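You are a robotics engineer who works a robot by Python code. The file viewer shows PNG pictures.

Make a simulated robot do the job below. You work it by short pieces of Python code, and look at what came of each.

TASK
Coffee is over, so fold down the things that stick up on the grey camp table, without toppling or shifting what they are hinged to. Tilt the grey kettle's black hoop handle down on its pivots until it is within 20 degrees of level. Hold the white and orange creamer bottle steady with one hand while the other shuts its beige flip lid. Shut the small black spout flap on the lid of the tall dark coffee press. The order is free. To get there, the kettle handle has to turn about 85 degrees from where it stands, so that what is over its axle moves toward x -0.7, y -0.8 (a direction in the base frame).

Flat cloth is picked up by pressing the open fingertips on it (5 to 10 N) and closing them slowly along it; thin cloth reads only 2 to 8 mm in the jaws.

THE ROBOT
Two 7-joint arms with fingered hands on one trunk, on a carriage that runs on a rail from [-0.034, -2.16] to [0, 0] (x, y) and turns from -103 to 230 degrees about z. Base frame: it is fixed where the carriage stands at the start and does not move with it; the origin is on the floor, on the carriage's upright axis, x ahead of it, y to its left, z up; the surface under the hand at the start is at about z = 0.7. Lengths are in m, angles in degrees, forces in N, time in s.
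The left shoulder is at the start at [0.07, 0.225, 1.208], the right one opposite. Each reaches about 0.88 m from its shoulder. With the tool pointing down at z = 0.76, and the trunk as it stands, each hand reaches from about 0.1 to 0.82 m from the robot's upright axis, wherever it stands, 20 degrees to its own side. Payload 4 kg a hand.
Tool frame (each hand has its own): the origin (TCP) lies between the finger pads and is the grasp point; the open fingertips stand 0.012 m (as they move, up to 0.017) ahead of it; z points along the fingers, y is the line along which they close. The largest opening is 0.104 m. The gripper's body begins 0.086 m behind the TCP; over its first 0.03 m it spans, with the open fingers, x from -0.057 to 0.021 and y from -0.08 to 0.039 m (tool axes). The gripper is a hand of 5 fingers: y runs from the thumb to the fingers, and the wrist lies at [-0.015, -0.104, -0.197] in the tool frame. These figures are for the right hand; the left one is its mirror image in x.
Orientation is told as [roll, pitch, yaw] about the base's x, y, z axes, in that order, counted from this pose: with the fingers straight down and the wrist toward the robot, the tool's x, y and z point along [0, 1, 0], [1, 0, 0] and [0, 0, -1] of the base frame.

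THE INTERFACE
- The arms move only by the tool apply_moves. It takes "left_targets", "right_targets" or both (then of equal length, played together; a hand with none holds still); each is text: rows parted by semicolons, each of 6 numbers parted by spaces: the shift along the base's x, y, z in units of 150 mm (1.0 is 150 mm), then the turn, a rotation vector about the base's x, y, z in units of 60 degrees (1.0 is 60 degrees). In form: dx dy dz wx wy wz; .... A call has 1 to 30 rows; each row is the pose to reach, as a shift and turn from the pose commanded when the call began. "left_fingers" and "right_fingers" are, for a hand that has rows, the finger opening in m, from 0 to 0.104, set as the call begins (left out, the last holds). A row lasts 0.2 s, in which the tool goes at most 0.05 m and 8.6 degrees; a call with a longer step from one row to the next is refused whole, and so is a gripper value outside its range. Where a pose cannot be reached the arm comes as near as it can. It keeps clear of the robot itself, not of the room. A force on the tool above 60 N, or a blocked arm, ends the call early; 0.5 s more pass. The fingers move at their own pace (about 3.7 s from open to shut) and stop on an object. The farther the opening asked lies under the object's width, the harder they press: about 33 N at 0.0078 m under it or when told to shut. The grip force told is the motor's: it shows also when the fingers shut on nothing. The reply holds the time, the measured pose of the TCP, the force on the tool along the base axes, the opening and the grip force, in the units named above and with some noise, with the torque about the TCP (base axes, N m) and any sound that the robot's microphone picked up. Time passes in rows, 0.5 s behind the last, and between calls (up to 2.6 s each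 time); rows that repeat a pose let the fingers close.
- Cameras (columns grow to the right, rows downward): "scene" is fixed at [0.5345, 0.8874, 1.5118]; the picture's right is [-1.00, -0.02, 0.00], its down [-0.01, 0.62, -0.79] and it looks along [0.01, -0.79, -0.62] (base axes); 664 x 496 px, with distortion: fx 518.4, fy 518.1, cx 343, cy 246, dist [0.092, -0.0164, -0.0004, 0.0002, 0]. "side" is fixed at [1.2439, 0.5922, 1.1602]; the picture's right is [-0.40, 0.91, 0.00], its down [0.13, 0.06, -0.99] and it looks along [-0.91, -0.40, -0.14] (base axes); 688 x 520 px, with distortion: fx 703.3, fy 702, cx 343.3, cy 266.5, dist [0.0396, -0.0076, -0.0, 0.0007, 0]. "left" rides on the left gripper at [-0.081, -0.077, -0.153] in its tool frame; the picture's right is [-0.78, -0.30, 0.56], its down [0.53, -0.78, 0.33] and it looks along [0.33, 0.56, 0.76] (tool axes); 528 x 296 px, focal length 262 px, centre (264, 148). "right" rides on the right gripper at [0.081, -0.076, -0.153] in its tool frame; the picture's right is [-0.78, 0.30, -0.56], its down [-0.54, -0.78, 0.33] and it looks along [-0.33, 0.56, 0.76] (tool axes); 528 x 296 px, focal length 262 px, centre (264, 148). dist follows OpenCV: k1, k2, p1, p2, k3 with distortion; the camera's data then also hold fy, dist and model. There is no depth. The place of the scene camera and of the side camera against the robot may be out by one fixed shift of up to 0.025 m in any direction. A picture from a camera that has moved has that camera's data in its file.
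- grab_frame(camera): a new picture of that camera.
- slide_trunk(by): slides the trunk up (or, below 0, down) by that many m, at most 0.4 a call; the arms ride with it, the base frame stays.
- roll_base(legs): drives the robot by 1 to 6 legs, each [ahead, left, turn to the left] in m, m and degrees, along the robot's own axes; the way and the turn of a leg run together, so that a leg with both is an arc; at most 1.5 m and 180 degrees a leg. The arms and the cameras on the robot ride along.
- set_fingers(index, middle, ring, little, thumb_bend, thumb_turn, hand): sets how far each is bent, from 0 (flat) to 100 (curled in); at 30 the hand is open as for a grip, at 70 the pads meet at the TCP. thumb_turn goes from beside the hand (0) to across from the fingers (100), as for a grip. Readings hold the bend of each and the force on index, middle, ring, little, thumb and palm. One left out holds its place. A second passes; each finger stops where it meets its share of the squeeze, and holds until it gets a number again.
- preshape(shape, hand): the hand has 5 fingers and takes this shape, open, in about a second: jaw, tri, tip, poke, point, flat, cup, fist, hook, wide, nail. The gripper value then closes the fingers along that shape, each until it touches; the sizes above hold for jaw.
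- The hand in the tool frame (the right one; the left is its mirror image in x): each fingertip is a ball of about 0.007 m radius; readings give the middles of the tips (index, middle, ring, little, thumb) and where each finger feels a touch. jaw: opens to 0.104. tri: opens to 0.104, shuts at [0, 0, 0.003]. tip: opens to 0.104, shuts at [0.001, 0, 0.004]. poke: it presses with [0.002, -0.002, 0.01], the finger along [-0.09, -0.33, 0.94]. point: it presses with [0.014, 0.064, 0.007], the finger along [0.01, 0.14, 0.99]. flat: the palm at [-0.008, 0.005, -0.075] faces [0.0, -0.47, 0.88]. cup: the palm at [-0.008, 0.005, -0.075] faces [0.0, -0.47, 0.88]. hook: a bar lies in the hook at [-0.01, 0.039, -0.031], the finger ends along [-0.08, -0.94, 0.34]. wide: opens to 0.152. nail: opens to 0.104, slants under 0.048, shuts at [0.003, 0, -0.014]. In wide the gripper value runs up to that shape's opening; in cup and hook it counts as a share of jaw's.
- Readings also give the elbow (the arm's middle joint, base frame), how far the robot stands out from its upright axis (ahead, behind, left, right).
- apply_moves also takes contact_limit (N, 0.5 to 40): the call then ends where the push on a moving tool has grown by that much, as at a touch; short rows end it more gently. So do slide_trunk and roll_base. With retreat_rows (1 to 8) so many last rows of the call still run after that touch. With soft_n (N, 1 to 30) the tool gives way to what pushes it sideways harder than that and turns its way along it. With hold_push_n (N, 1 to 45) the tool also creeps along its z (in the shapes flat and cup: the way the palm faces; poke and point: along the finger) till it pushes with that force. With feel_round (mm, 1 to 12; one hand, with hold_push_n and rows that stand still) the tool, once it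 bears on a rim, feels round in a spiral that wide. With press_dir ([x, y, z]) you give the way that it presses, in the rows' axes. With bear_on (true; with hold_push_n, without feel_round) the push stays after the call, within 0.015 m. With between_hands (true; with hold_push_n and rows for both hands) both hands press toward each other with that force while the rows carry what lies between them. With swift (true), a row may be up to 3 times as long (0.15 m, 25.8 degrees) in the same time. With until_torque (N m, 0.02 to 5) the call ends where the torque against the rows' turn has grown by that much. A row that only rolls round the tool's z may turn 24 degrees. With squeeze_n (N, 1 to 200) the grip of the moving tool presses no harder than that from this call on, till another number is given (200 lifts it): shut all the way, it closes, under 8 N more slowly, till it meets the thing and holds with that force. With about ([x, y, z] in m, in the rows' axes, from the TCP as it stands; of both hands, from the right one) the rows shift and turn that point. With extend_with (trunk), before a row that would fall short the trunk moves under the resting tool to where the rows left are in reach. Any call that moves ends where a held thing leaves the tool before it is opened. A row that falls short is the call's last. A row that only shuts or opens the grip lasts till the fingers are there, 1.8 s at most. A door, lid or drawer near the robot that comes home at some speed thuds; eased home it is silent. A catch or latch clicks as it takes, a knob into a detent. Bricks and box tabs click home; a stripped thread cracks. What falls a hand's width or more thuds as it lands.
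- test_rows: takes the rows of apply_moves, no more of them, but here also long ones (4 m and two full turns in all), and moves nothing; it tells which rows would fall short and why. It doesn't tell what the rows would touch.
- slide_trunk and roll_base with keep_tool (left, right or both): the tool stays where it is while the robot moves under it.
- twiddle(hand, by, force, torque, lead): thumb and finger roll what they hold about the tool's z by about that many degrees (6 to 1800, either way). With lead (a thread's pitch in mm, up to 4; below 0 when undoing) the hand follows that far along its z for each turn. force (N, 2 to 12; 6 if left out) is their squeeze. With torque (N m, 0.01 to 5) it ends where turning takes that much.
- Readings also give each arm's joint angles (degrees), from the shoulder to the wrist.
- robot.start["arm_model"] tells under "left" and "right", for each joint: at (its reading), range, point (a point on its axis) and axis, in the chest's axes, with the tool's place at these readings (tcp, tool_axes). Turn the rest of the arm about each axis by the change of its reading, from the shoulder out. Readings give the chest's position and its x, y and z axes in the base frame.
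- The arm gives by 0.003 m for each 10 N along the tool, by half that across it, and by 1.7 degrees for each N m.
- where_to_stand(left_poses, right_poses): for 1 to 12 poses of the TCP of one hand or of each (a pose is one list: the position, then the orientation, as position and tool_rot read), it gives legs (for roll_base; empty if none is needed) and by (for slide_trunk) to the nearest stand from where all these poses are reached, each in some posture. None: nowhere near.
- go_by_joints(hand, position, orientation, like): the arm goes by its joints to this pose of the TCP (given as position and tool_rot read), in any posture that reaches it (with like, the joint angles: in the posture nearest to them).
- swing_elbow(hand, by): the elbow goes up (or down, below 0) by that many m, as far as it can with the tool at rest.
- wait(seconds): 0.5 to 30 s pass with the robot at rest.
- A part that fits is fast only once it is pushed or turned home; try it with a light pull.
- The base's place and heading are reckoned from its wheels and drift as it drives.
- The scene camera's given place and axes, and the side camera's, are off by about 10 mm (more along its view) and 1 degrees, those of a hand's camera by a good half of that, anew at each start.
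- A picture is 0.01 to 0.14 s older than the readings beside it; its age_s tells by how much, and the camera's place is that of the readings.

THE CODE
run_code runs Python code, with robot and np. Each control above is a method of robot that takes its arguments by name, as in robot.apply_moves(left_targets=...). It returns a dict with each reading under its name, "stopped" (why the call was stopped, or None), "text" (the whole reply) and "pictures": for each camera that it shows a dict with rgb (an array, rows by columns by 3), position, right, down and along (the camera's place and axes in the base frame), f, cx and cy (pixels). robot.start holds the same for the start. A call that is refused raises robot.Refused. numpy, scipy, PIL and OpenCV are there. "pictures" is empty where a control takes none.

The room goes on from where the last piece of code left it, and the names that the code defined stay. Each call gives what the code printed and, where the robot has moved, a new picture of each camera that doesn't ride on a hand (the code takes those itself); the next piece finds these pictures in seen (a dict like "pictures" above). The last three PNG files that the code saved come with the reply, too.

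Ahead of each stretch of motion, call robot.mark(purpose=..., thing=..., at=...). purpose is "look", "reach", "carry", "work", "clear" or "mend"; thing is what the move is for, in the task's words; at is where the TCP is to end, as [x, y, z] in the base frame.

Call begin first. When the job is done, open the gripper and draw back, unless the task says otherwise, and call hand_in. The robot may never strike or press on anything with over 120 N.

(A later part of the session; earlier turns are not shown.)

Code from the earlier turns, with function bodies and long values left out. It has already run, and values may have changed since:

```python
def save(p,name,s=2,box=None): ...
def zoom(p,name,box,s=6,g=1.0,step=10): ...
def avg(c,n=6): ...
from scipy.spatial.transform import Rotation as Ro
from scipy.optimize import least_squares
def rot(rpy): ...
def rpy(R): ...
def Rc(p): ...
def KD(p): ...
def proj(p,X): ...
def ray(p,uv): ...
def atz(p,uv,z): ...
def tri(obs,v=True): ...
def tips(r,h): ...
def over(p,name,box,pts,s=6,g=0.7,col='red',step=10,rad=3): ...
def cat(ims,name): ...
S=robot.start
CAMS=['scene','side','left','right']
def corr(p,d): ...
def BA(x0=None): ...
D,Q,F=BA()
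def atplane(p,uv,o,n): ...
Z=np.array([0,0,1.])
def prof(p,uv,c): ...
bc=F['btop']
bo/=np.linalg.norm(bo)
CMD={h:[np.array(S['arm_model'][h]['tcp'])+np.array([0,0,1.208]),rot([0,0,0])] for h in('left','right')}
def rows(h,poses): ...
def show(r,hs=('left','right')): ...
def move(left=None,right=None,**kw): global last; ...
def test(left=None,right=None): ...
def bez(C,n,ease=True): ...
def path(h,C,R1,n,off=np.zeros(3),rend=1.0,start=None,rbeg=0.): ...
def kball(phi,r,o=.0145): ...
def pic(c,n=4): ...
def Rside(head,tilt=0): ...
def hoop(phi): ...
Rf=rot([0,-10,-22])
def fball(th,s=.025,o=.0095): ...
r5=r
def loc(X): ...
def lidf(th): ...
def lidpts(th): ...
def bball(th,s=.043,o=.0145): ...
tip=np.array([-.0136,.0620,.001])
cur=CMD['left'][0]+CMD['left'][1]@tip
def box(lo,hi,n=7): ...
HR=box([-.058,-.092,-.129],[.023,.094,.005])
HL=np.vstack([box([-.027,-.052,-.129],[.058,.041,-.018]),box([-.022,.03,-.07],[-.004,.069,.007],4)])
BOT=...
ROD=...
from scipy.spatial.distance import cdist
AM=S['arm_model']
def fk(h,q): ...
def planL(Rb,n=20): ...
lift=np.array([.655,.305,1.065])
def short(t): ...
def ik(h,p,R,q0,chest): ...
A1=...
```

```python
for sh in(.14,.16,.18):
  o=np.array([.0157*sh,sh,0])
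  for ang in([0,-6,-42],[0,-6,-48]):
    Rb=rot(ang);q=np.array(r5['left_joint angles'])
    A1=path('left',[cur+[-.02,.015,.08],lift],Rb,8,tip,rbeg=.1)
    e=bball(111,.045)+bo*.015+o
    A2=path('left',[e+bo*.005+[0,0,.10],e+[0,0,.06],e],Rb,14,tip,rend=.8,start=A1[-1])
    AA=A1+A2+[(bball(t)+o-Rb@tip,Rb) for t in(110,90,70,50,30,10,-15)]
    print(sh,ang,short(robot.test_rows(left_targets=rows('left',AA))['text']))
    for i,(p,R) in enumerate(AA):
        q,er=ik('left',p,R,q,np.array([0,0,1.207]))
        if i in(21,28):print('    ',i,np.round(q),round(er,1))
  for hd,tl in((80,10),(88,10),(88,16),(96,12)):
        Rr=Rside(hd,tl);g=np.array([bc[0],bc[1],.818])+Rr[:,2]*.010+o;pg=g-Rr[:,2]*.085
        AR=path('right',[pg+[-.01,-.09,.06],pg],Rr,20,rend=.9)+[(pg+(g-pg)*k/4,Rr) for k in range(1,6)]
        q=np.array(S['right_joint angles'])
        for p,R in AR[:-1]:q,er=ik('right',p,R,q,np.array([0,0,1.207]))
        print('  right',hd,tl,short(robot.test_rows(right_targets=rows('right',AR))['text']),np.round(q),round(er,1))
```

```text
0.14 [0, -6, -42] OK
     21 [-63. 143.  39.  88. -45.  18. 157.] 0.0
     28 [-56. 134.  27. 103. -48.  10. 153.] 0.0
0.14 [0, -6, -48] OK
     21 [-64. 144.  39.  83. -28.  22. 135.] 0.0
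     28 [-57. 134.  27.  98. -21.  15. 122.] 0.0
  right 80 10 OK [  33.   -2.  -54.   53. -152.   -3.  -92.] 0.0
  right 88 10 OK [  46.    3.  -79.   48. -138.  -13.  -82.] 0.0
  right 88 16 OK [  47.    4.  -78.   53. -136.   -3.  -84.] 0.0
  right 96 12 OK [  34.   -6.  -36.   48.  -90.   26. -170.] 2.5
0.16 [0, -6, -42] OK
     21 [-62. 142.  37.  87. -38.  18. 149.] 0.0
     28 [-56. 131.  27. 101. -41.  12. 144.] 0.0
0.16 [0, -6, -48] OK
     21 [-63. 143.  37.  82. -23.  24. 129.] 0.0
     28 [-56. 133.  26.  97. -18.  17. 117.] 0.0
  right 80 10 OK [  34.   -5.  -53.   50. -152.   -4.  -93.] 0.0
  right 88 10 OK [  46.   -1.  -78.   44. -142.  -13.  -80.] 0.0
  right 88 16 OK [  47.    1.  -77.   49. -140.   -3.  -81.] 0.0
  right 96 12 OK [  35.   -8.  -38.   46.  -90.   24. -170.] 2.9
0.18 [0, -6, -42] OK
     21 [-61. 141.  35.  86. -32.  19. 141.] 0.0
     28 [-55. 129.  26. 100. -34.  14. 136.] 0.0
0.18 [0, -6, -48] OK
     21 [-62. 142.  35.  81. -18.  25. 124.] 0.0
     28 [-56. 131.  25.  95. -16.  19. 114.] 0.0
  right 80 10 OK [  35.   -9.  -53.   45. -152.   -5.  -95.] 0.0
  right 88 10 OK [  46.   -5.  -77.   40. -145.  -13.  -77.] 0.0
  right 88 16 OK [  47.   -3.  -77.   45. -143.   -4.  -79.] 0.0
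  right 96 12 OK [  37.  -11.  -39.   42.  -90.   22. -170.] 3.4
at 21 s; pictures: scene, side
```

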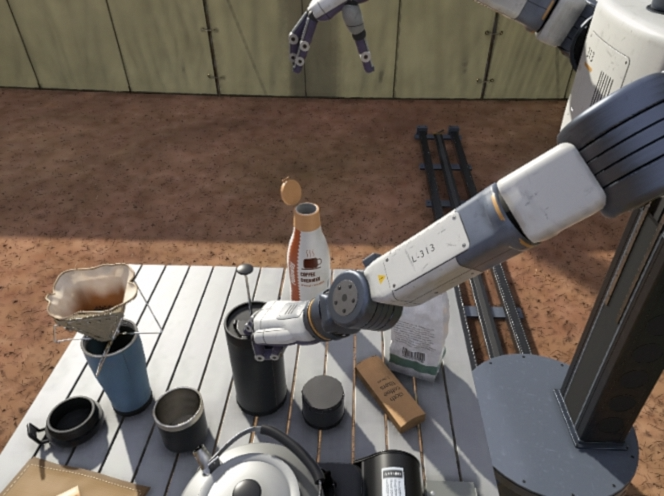

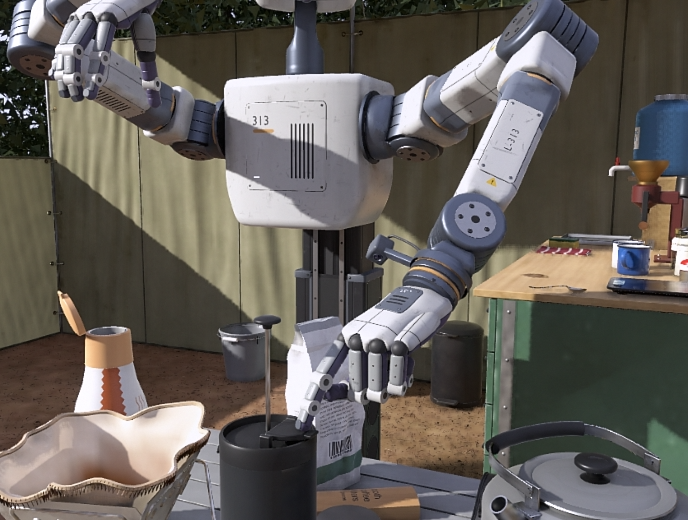

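```python
Rb=rot([0,-6,-45]);lift=np.array([.665,.312,1.052])
A1=path('left',[cur+[-.012,.012,.07],lift],Rb,8,tip,rbeg=.1)
print([round(cdist(p+HL@R.T,ROD).min(),3) for p,R in A1])
assert min(cdist(p+HL@R.T,ROD).min() for p,R in A1)>.018
test(left=A1)
robot.mark(purpose='clear',thing="small black spout flap of the coffee press",at=A1[-1][0].tolist())
r=move(left=A1);r6=r
Q6={c:pic(c,6) for c in CAMS}
assert not r['stopped']
robot.mark(purpose='reach',thing="white and orange creamer bottle",at=(A1[-1][0]+[-.003,-.17,0]).tolist())
r=robot.roll_base(legs=[[-.003,-.17,0]]);show(r);print(r['robot x, y, heading'],r['chest axes']);r7=r
for h in('left','right'):CMD[h]=[np.array(r[h+'_position']),rot(r[h+'_tool_rot'])]
Q7={c:pic(c,6) for c in CAMS}
TT=np.vstack([tips(r,'left')[[0,4]],tips(r,'right')])
cat([zoom(Q7['scene'],None,(215,285,290,350),9,.55),zoom(Q7['side'],None,(210,395,325,470),8,.55)],'a.png')
cat([over(Q7['scene'],None,(240,0,400,240),TT,4),over(Q7['side'],None,(0,40,220,290),TT,4)],'b.png')
PT=np.vstack([lidpts(111),[bc]])
cat([over(Q7['left'],None,(0,0,528,296),PT,1.7,rad=1,step=40),over(Q7['right'],None,(0,0,528,296),PT,1.7,rad=1,step=40)],'c.png')
```

```text
[np.float64(0.026), np.float64(0.025), np.float64(0.025), np.float64(0.024), np.float64(0.023), np.float64(0.03), np.float64(0.043), np.float64(0.05)]
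left 8 max step 0.026119320921892807 4.403703640090255
every row is in reach
left fingertips at the last pose, as now bent (base frame): [[0.666, 0.311, 1.052], [0.628, 0.381, 1.103], [0.638, 0.394, 1.107], [0.645, 0.404, 1.111], [0.638, 0.333, 1.076]]
left err [-0.0009  0.0008 -0.0012]
t 22.8 stopped: None
left
   ('position', [0.63, 0.3661, 1.0453])
   ('tool_rot', [-0.2, -5.4, -44.9])
   ('contact_force', [0.0, 0.3, -0.6])
   ('moment', [0.0, -0.01, 0.02])
   ('grip_width', 0.0)
   ('gripper_force', 0.0)
   ('finger forces', [0.0, 0.0, 0.1, 0.0, 0.0, 0.0])
   ('bend', [29.0, 100.0, 100.0, 100.0, 99.0, 87.0])
   ('joint angles', [-44.6, 145.4, 1.2, 77.3, 23.5, 41.7, 90.9])
   ('elbow', [0.2826, 0.4188, 1.3913])
left joints allow a turn about the tool's z of: [50.0, -30.0]
chest position: [0.0008, 0.0003, 1.2072]
t 24.9 stopped: None
left
   ('position', [0.6279, 0.1932, 1.0462])
   ('tool_rot', [-0.3, -5.4, -45.0])
   ('contact_force', [-1.2, -0.1, 0.8])
   ('moment', [-0.01, 0.01, 0.03])
   ('grip_width', 0.0)
   ('gripper_force', 0.1)
   ('finger forces', [0.0, 0.1, 0.0, 0.0, 0.0, 0.1])
   ('bend', [29.0, 100.0, 100.0, 100.0, 99.0, 87.0])
   ('joint angles', [-44.6, 145.4, 1.2, 77.3, 23.6, 41.7, 90.8])
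   ('elbow', [0.2809, 0.2465, 1.3918])
right
   ('position', [0.571, -0.1549, 1.2205])
   ('tool_rot', [0.0, 0.0, -0.2])
   ('contact_force', [0.1, 1.2, 0.0])
   ('moment', [-0.02, 0.01, 0.03])
   ('grip_width', 0.1036)
   ('gripper_force', 0.0)
   ('finger forces', [0.0, 0.0, 0.1, 0.1, 0.1, 0.1])
   ('bend', [30.0, 30.0, 30.0, 30.0, 30.0, 97.0])
   ('joint angles', [111.2, 14.6, -81.1, 87.0, -105.5, 93.8, -109.3])
   ('elbow', [0.3744, -0.4664, 1.3296])
chest position: [-0.002, -0.1714, 1.2078]
[-0.0027, -0.1744, 0.1] [[1.0, -0.0014, -0.0001], [0.0014, 1.0, -0.0007], [0.0001, 0.0007, 1.0]]
at 25 s; pictures: scene, side, a.png, b.png, c.png
```

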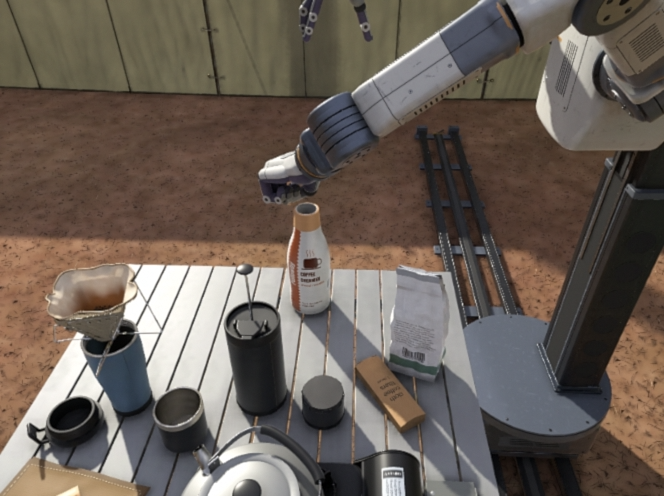

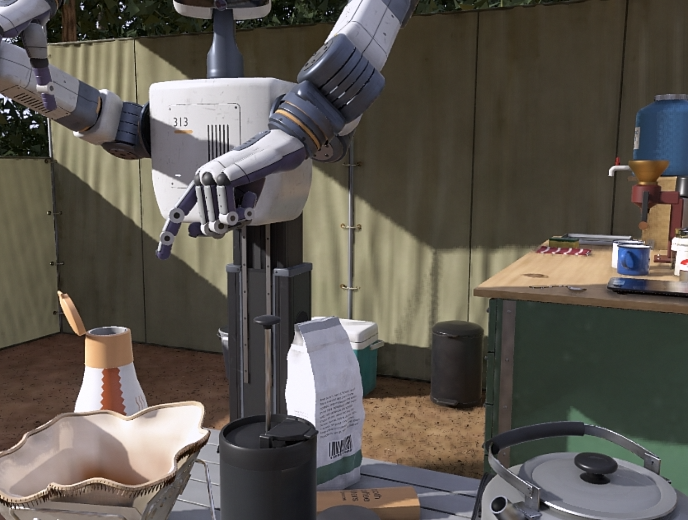

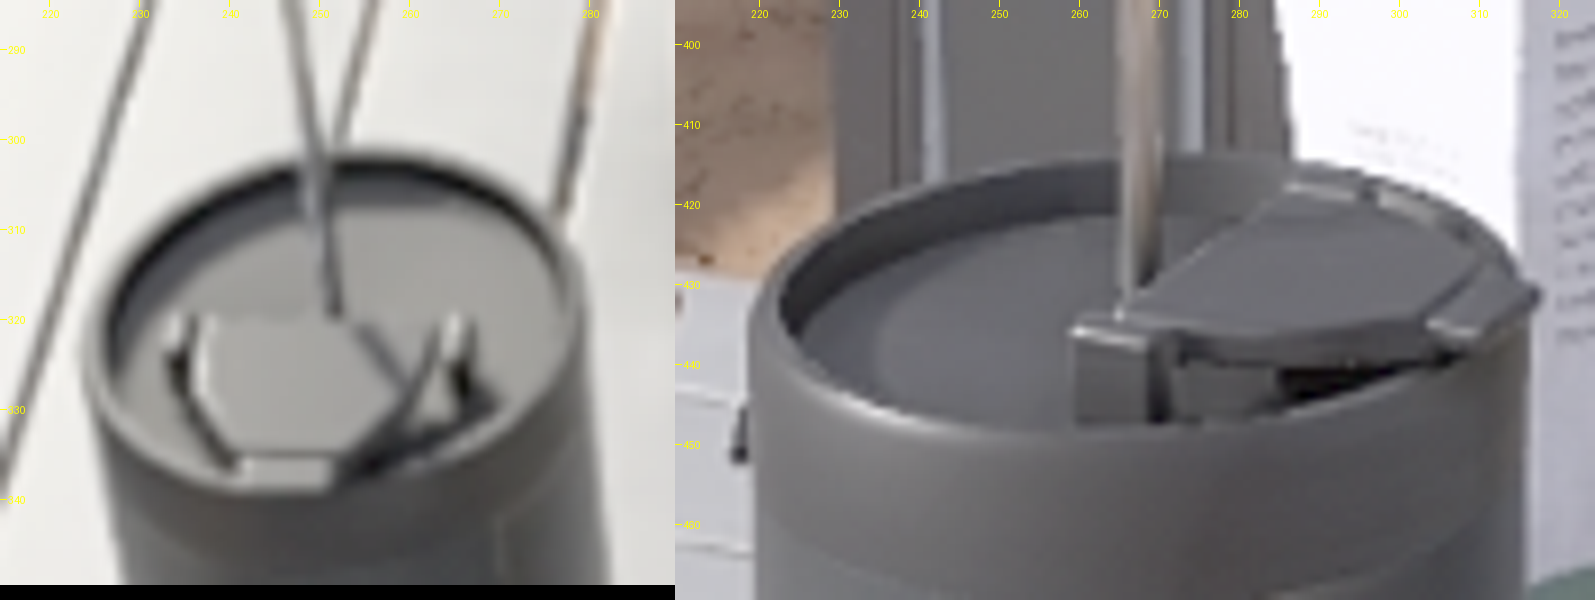

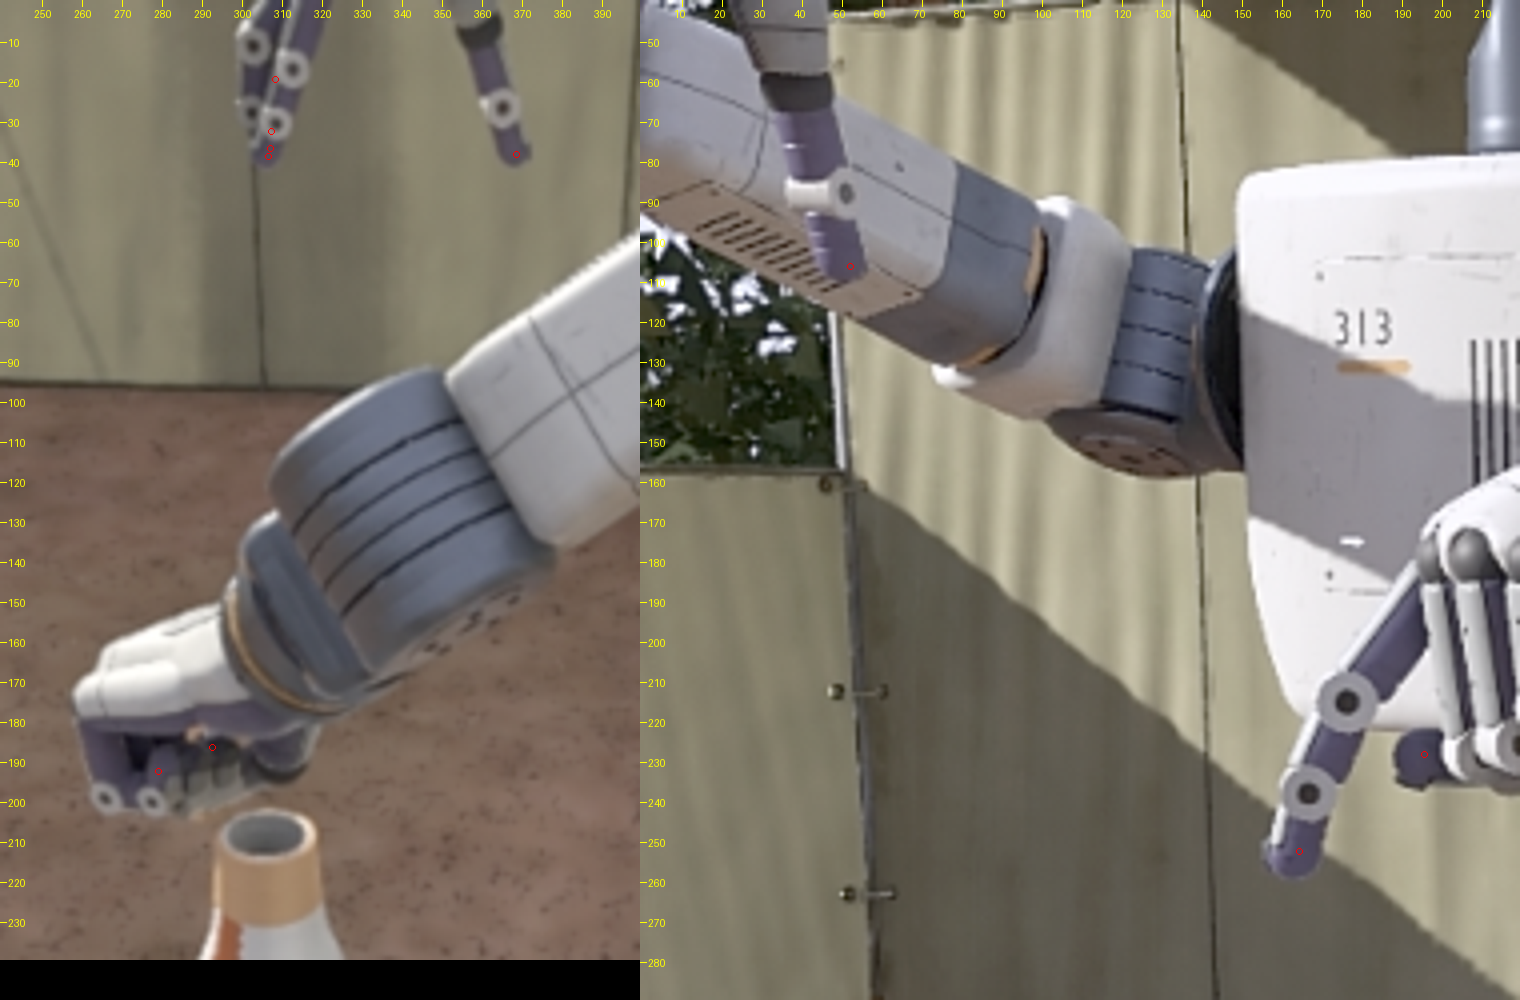

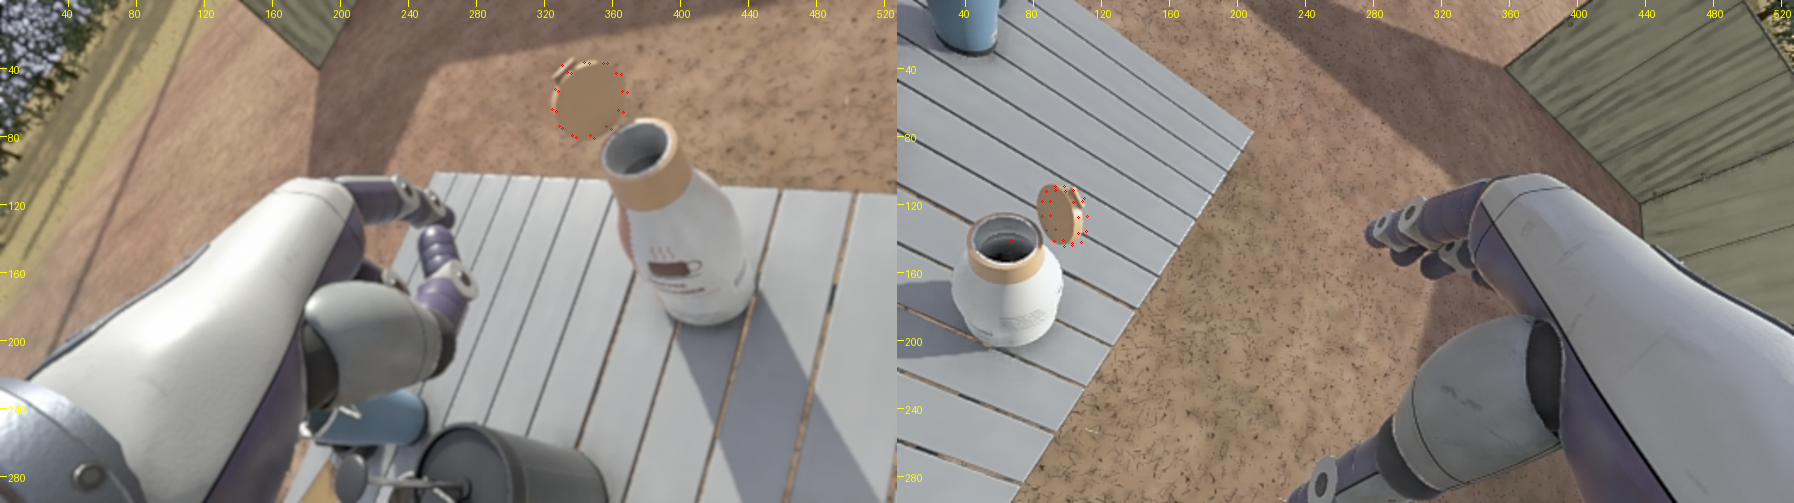

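```python
a=tri([(Q7['side'],(303.3,434.5)),(Q7['scene'],(240.5,334.5))]);b=tri([(Q7['side'],(265.5,433.7)),(Q7['scene'],(236.5,319.8))])
a2=tri([(Q7['side'],(310.5,426.5)),(Q7['scene'],(251.5,334.5))]);b2=tri([(Q7['side'],(286,417.7)),(Q7['scene'],(262.5,319.8))])
print('flap angle',np.degrees(np.arctan2((a+a2-b-b2)[2],(a+a2-b-b2)[1])))
print(tri([(Q7['left'],(373.5,87.5)),(Q7['right'],(63,141))]))
dr=np.array([0,.003,0])
Rr=Rside(82,10);g=np.array([bc[0],bc[1],.816])+Rr[:,2]*.010+dr;pg=g-Rr[:,2]*.085
N=20
AR=path('right',[pg+[-.01,-.09,.05],pg],Rr,N,rend=.9)
cur=CMD['left'][0]+CMD['left'][1]@tip
e=bball(111,.046)+bo*.019+dr
AL=path('left',[e+bo*.003+[0,0,.085],e+bo*.004+[0,0,.06],e],Rb,N,tip,rend=.8)
for (pl,Rl),(pr,Rq) in zip(AL,AR):
    a=pl+HL@Rl.T;b=pr+HR@Rq.T
    print(pl+Rl@tip,pr,np.array([cdist(a,BOT+dr).min(),cdist([pl+Rl@tip,pl+Rl@[-.018,.0314,-.027]],BOT+dr).min(),cdist(b,BOT+dr).min(),cdist(a,b).min(),b[:,2].min()]))
test(left=AL+[(bball(t)+dr-Rb@tip,Rb) for t in(110,80,50,20,-15)],right=AR+[(pg+(g-pg)*k/4,Rr) for k in (1,2,3,4,4.4)])
```

```text
[0.7105 0.3242 0.903 ] [array([-0.3, -0.3]), array([0. , 0.7])]
[0.7227 0.2922 0.903 ] [array([-0.2, -0.3]), array([0. , 0.6])]
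[0.6935 0.3233 0.9041] [array([0., 0.]), array([-0. , -0.1])]
[0.6811 0.291  0.9035] [array([-0.1, -0.1]), array([0. , 0.2])]
flap angle 0.5949908114507753
[0.6268 0.0339 0.9535] [array([0.4, 0. ]), array([ 0.2, -0.5])]
[0.6268 0.0339 0.9535]
[0.6627 0.1363 1.0517] [ 0.5718 -0.1543  1.213 ] [0.1139 0.1262 0.2484 0.2761 1.2063]
[0.6638 0.1307 1.0525] [ 0.5732 -0.1534  1.2012] [0.1096 0.1218 0.2392 0.2669 1.1919]
[0.6653 0.1233 1.0535] [ 0.5749 -0.1521  1.1856] [0.104  0.1162 0.2273 0.2552 1.173 ]
[0.667  0.1144 1.0547] [ 0.5771 -0.1505  1.1667] [0.0977 0.1097 0.2131 0.2417 1.1501]
[0.6691 0.1041 1.056 ] [ 0.5795 -0.1483  1.1451] [0.0908 0.1026 0.1974 0.2274 1.1237]
[0.6714 0.0926 1.0573] [ 0.5823 -0.1457  1.1211] [0.0841 0.0954 0.1802 0.213  1.0945]
[0.6738 0.0802 1.0584] [ 0.5853 -0.1424  1.0952] [0.0764 0.0879 0.1618 0.1972 1.0633]
[0.6764 0.0672 1.0593] [ 0.5884 -0.1386  1.068 ] [0.0696 0.0803 0.1441 0.1803 1.0306]
[0.6791 0.0536 1.0596] [ 0.5917 -0.134   1.04  ] [0.0642 0.0737 0.1274 0.1628 0.9972]
[0.6819 0.0398 1.0593] [ 0.5951 -0.1287  1.0116] [0.0592 0.0685 0.1127 0.1491 0.9637]
[0.6846 0.0261 1.0577] [ 0.5985 -0.1225  0.9834] [0.0538 0.0623 0.1015 0.1402 0.9308]
[0.6872 0.0131 1.0541] [ 0.6018 -0.1155  0.9559] [0.0474 0.0564 0.0941 0.1361 0.8991]
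[0.6893 0.0018 1.0473] [ 0.6051 -0.1074  0.9296] [0.0385 0.0503 0.0918 0.1356 0.8694]
[ 0.6905 -0.0056  1.0372] [ 0.6082 -0.0984  0.9052] [0.0283 0.0429 0.094  0.1371 0.8421]
[ 0.6908 -0.0089  1.026 ] [ 0.6111 -0.0884  0.8833] [0.0171 0.0354 0.0824 0.1398 0.818 ]
[ 0.6907 -0.01    1.0155] [ 0.6137 -0.0776  0.8644] [0.008  0.0294 0.0677 0.1426 0.7975]
[ 0.6904 -0.0102  1.0062] [ 0.6159 -0.0665  0.8491] [0.0035 0.026  0.0534 0.1444 0.7815]
[ 0.69   -0.0101  0.9987] [ 0.6177 -0.0557  0.8378] [0.0044 0.0238 0.0409 0.1442 0.7702]
[ 0.6897 -0.0099  0.9929] [ 0.619  -0.0465  0.8304] [0.0068 0.0187 0.0311 0.1428 0.7628]
[ 0.6896 -0.0097  0.9892] [ 0.6197 -0.0401  0.8264] [0.0068 0.0157 0.0241 0.1414 0.7588]
left 25 max step 0.0272914328241627 0.05749135147645526
right 25 max step 0.029075293567742737 6.316361377717129
every row is in reach
left fingertips at the last pose, as now bent (base frame): [[0.613, 0.044, 0.954], [0.576, 0.114, 1.005], [0.586, 0.127, 1.009], [0.593, 0.136, 1.013], [0.586, 0.065, 0.978]]
right fingertips at the last pose, as now bent (base frame): [[0.69, 0.047, 0.814], [0.689, 0.046, 0.797], [0.687, 0.04, 0.781], [0.68, 0.02, 0.769], [0.574, 0.062, 0.82]]
at 25 s; pictures: scene, side
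```

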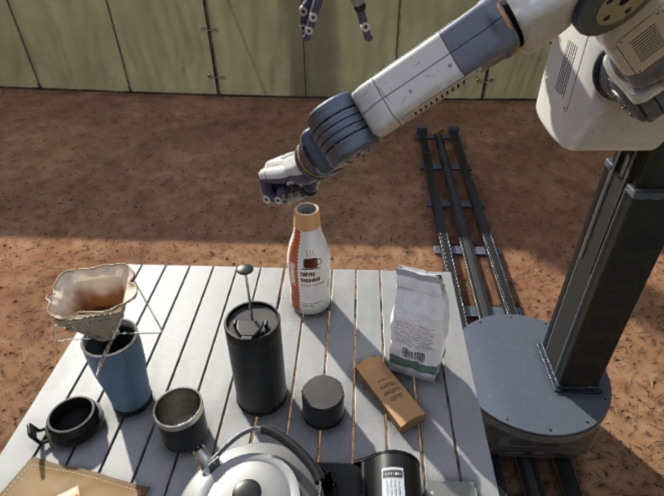

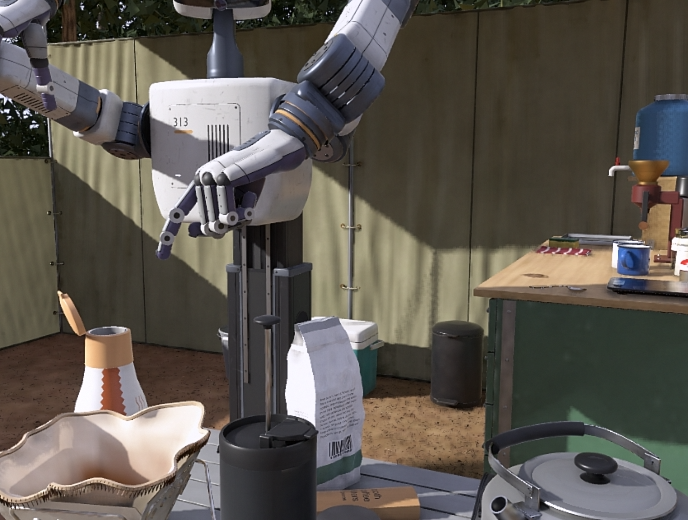

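```python
dr=np.array([-.001,.003,0])
e=bball(111,.046)+bo*.020+dr+Z*.009
AL=path('left',[e+bo*.003+[0,0,.075],e+bo*.004+[0,0,.05],e],Rb,N,tip,rend=.8)
robot.mark(purpose='reach',thing="white and orange creamer bottle",at=g.tolist())
r=robot.preshape(shape='wide',hand='right');print(r['right_fingertips'],r['stopped'])
r=move(left=AL,right=AR,right_fingers=.13);r8=r
print(r['right_fingertips'],r['left_fingertips'])
Q8={c:pic(c,6) for c in CAMS}
TT=np.vstack([tips(r,'left')[[0,4]],tips(r,'right')])
cat([over(Q8['scene'],None,(240,140,400,330),TT-dr,5),over(Q8['side'],None,(0,240,220,480),TT-dr,4)],'a.png')
over(Q8['right'],'b.png',(0,0,528,296),BOT+dr,2.5,rad=1,step=20)
over(Q8['left'],'c.png',(0,0,528,296),np.vstack([BOT+dr,TT]),2.5,rad=1,step=20)
```

```text
[[0.0063, 0.0816, -0.0139], [-0.0108, 0.0808, -0.0117], [-0.0285, 0.0801, -0.0141], [-0.0439, 0.0728, -0.032], [-0.0008, -0.083, -0.0138]] None
left err [-0.0001 -0.0017 -0.0005]
right err [-0.0004 -0.0004  0.0025]
t 30.4 stopped: None
left
   ('position', [0.6552, 0.0413, 0.9923])
   ('tool_rot', [0.1, -5.8, -45.0])
   ('contact_force', [0.0, 0.5, 0.1])
   ('moment', [0.0, 0.01, 0.01])
   ('grip_width', 0.0)
   ('gripper_force', 0.1)
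   ('finger forces', [0.1, 0.1, 0.0, 0.1, 0.1, 0.1])
   ('bend', [29.0, 100.0, 100.0, 100.0, 99.0, 87.0])
   ('joint angles', [-58.1, 146.2, 28.4, 83.5, -9.3, 21.1, 122.3])
   ('elbow', [0.3219, 0.2356, 1.3443])
right
   ('position', [0.6193, -0.0405, 0.8289])
   ('tool_rot', [81.7, 5.6, -8.2])
   ('contact_force', [0.2, -0.2, 0.4])
   ('moment', [-0.01, 0.0, 0.0])
   ('grip_width', 0.1294)
   ('gripper_force', 0.1)
   ('finger forces', [0.1, 0.0, 0.0, 0.0, 0.1, 0.0])
   ('bend', [23.0, 23.0, 21.0, 14.0, 0.0, 100.0])
   ('joint angles', [33.3, 8.7, -58.5, 64.4, -155.7, -1.4, -81.8])
   ('elbow', [0.2641, -0.4318, 0.9314])
left joints allow a turn about the tool's z of: [30.0, -10.0]
right joints allow a turn about the tool's z of: [120.0, -50.0]
chest position: [-0.0037, -0.1734, 1.2074]
[[0.0054, 0.0715, -0.0064], [-0.0111, 0.0725, -0.004], [-0.0279, 0.0724, -0.0069], [-0.0427, 0.0683, -0.0277], [0.0002, -0.0728, -0.0057]] [[-0.0141, 0.0622, -0.0002], [0.0088, -0.0078, -0.0577], [0.0248, -0.0092, -0.0622], [0.0369, -0.0096, -0.0667], [-0.0177, 0.0314, -0.0272]]
at 30 s; pictures: scene, side, a.png, b.png, c.png
```

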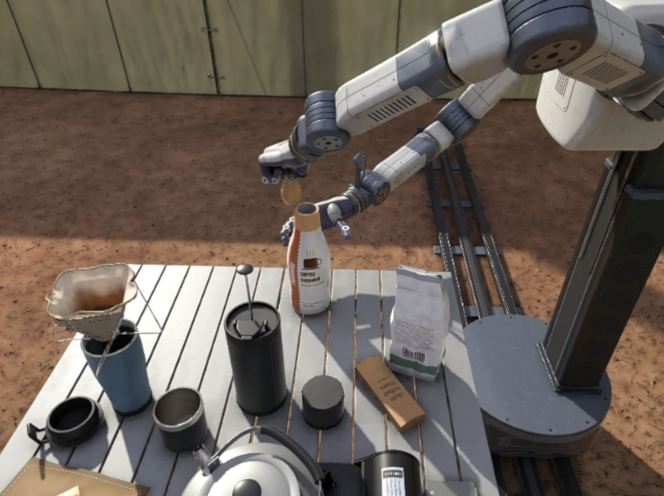

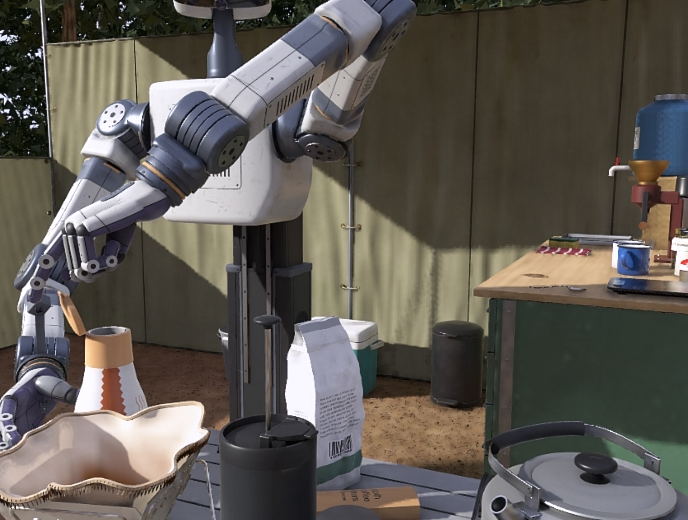

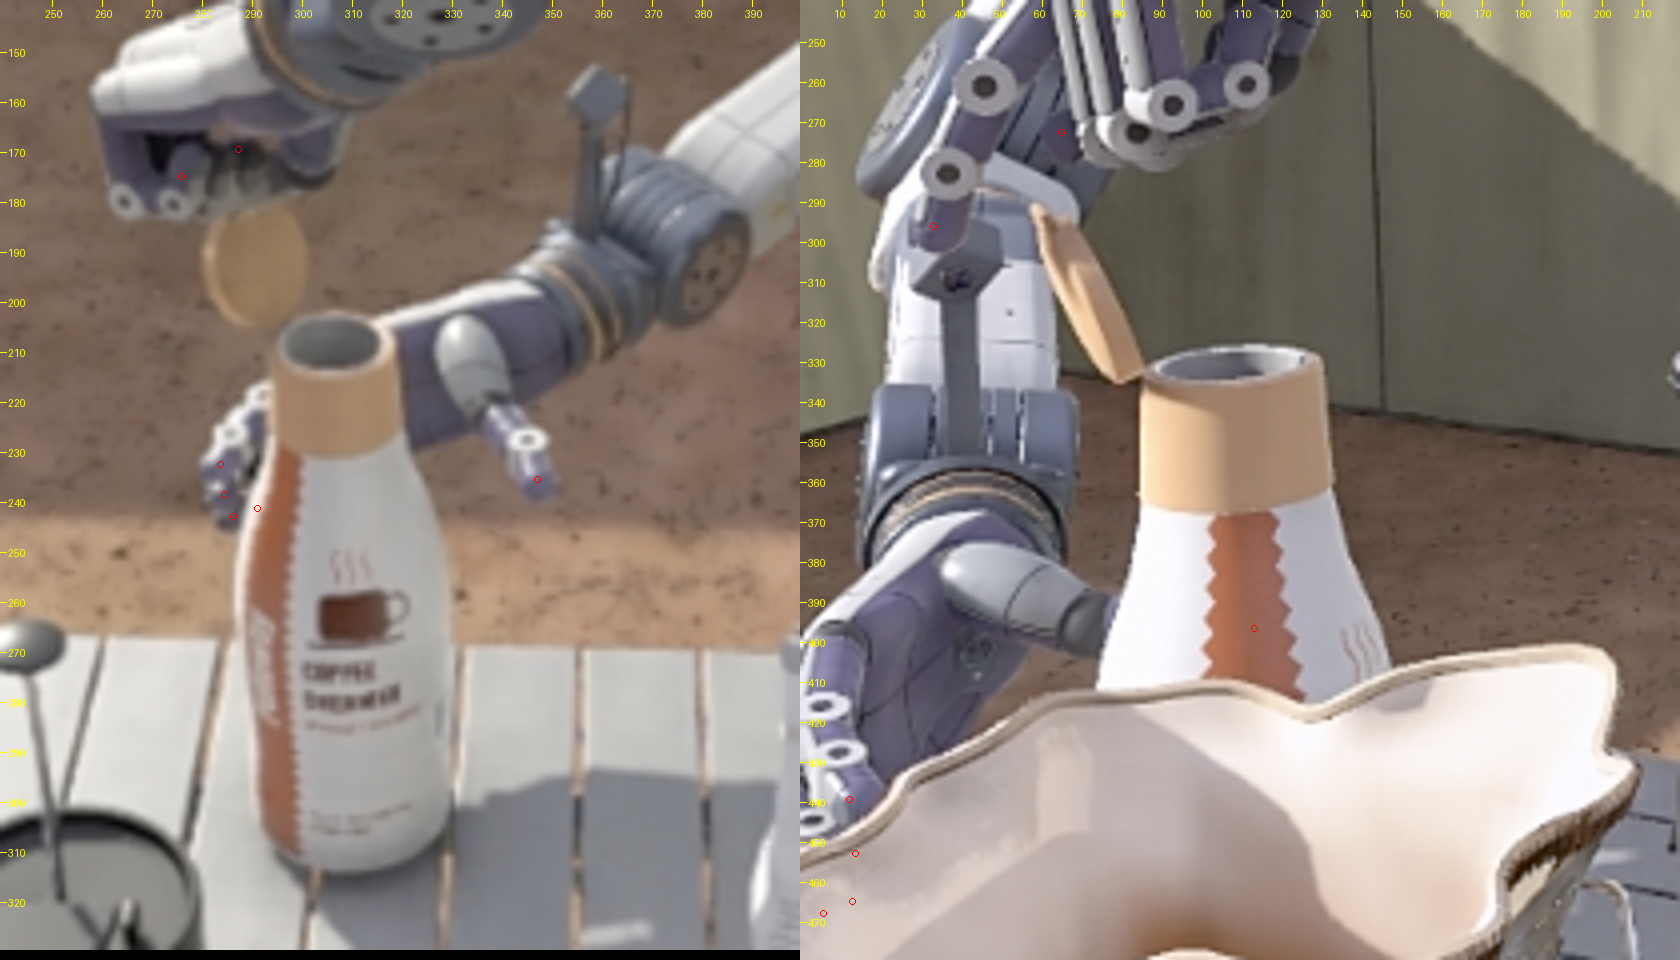

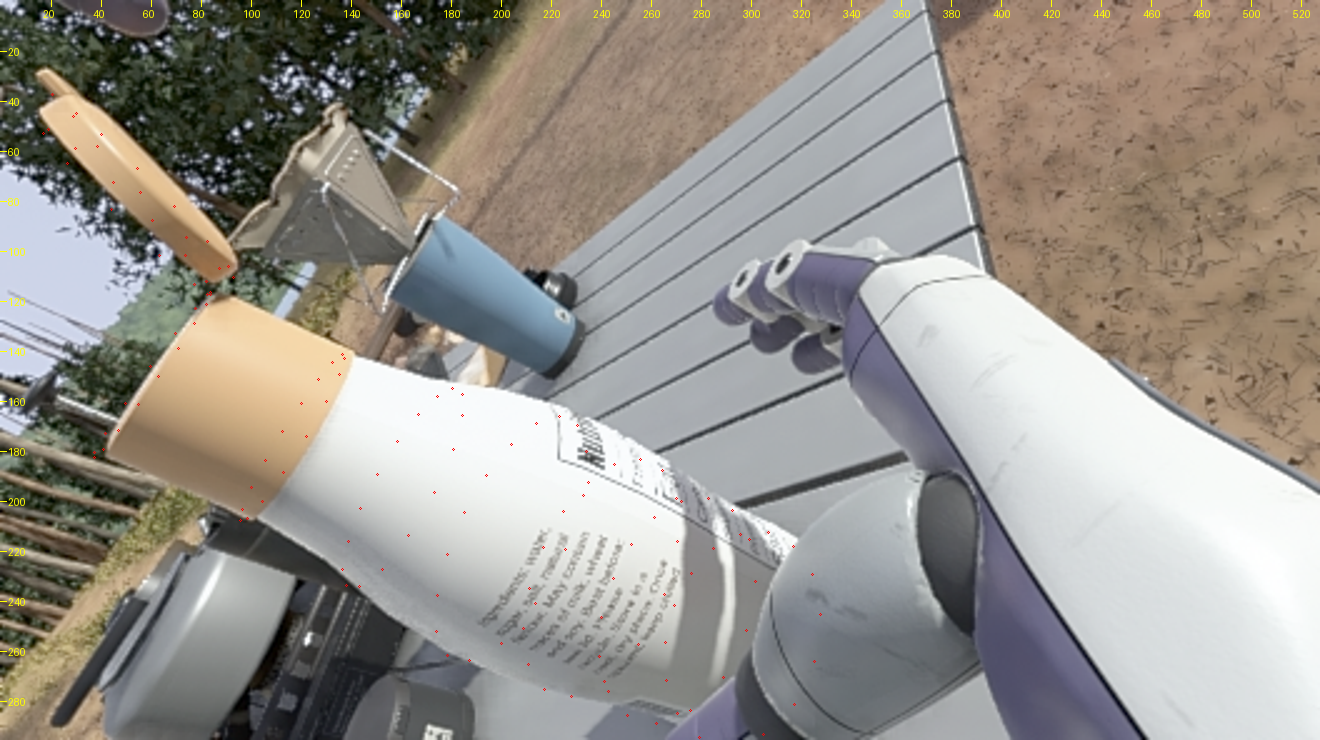

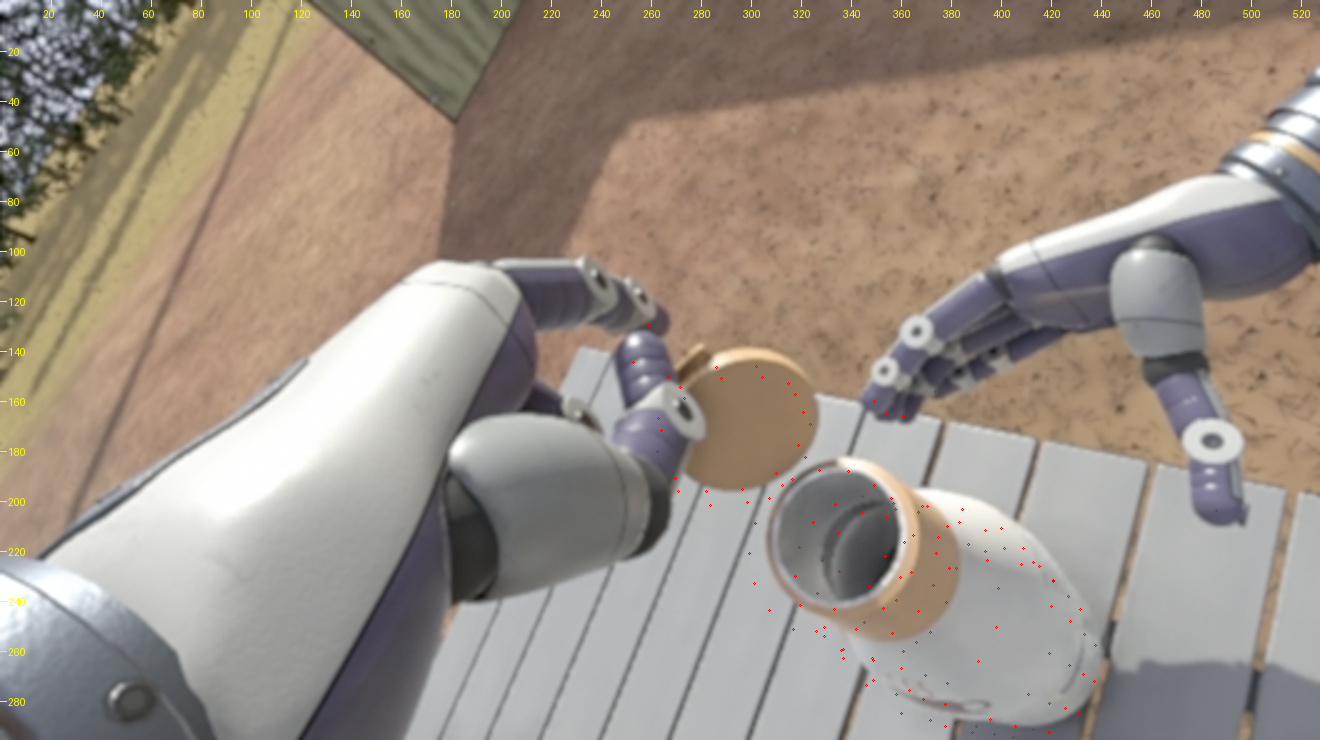

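```python
print(tri([(Q8['left'],(335.5,212.5)),(Q8['right'],(64,148))]))
dr=np.array([-.0005,.001,0])
g=np.array([bc[0],bc[1],.815])+Rr[:,2]*.010+dr
A=path('right',[g],Rr,7)
test(right=A)
robot.mark(purpose='reach',thing="white and orange creamer bottle",at=g.tolist())
r=move(right=A);r9=r
Q9={c:pic(c,4) for c in CAMS}
TT=np.vstack([tips(r,'left')[[0,4]],tips(r,'right')])
cat([over(Q9['scene'],None,(240,140,400,330),np.vstack([TT-dr,bc]),5),over(Q9['side'],None,(0,240,220,480),np.vstack([TT-dr,bc]),4)],'a.png')
over(Q9['right'],'b.png',(0,0,528,296),BOT+dr,2.5,rad=1,step=20)
over(Q9['left'],'c.png',(0,0,528,296),np.vstack([BOT+dr,TT]),2.5,rad=1,step=20)
```

```text
[0.626  0.0268 0.9505] [array([-0.6, -0.6]), array([-0. ,  0.7])]
[0.626  0.0268 0.9505]
right 7 max step 0.01623634850566042 1.686255358458408e-14
every row is in reach
right fingertips at the last pose, as now bent (base frame): [[0.701, 0.027, 0.814], [0.699, 0.026, 0.797], [0.697, 0.021, 0.78], [0.688, -0.001, 0.769], [0.558, 0.046, 0.823]]
right err [-0.0015 -0.001   0.001 ]
t 32.3 stopped: None
right
   ('position', [0.6288, 0.0404, 0.8146])
   ('tool_rot', [81.7, 5.6, -8.2])
   ('contact_force', [-0.4, 0.1, -0.1])
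   ('moment', [-0.04, 0.01, -0.02])
   ('grip_width', 0.1294)
   ('gripper_force', 0.1)
   ('finger forces', [0.1, 0.0, 0.1, 0.0, 0.0, 0.0])
   ('bend', [23.0, 23.0, 21.0, 14.0, 0.0, 100.0])
   ('joint angles', [38.7, -5.2, -62.7, 45.2, -137.7, -7.6, -99.3])
   ('elbow', [0.2849, -0.3523, 0.9537])
right joints allow a turn about the tool's z of: [20.0, -20.0]
chest position: [-0.0037, -0.1731, 1.2076]
at 32 s; pictures: scene, side, a.png, b.png, c.png
```

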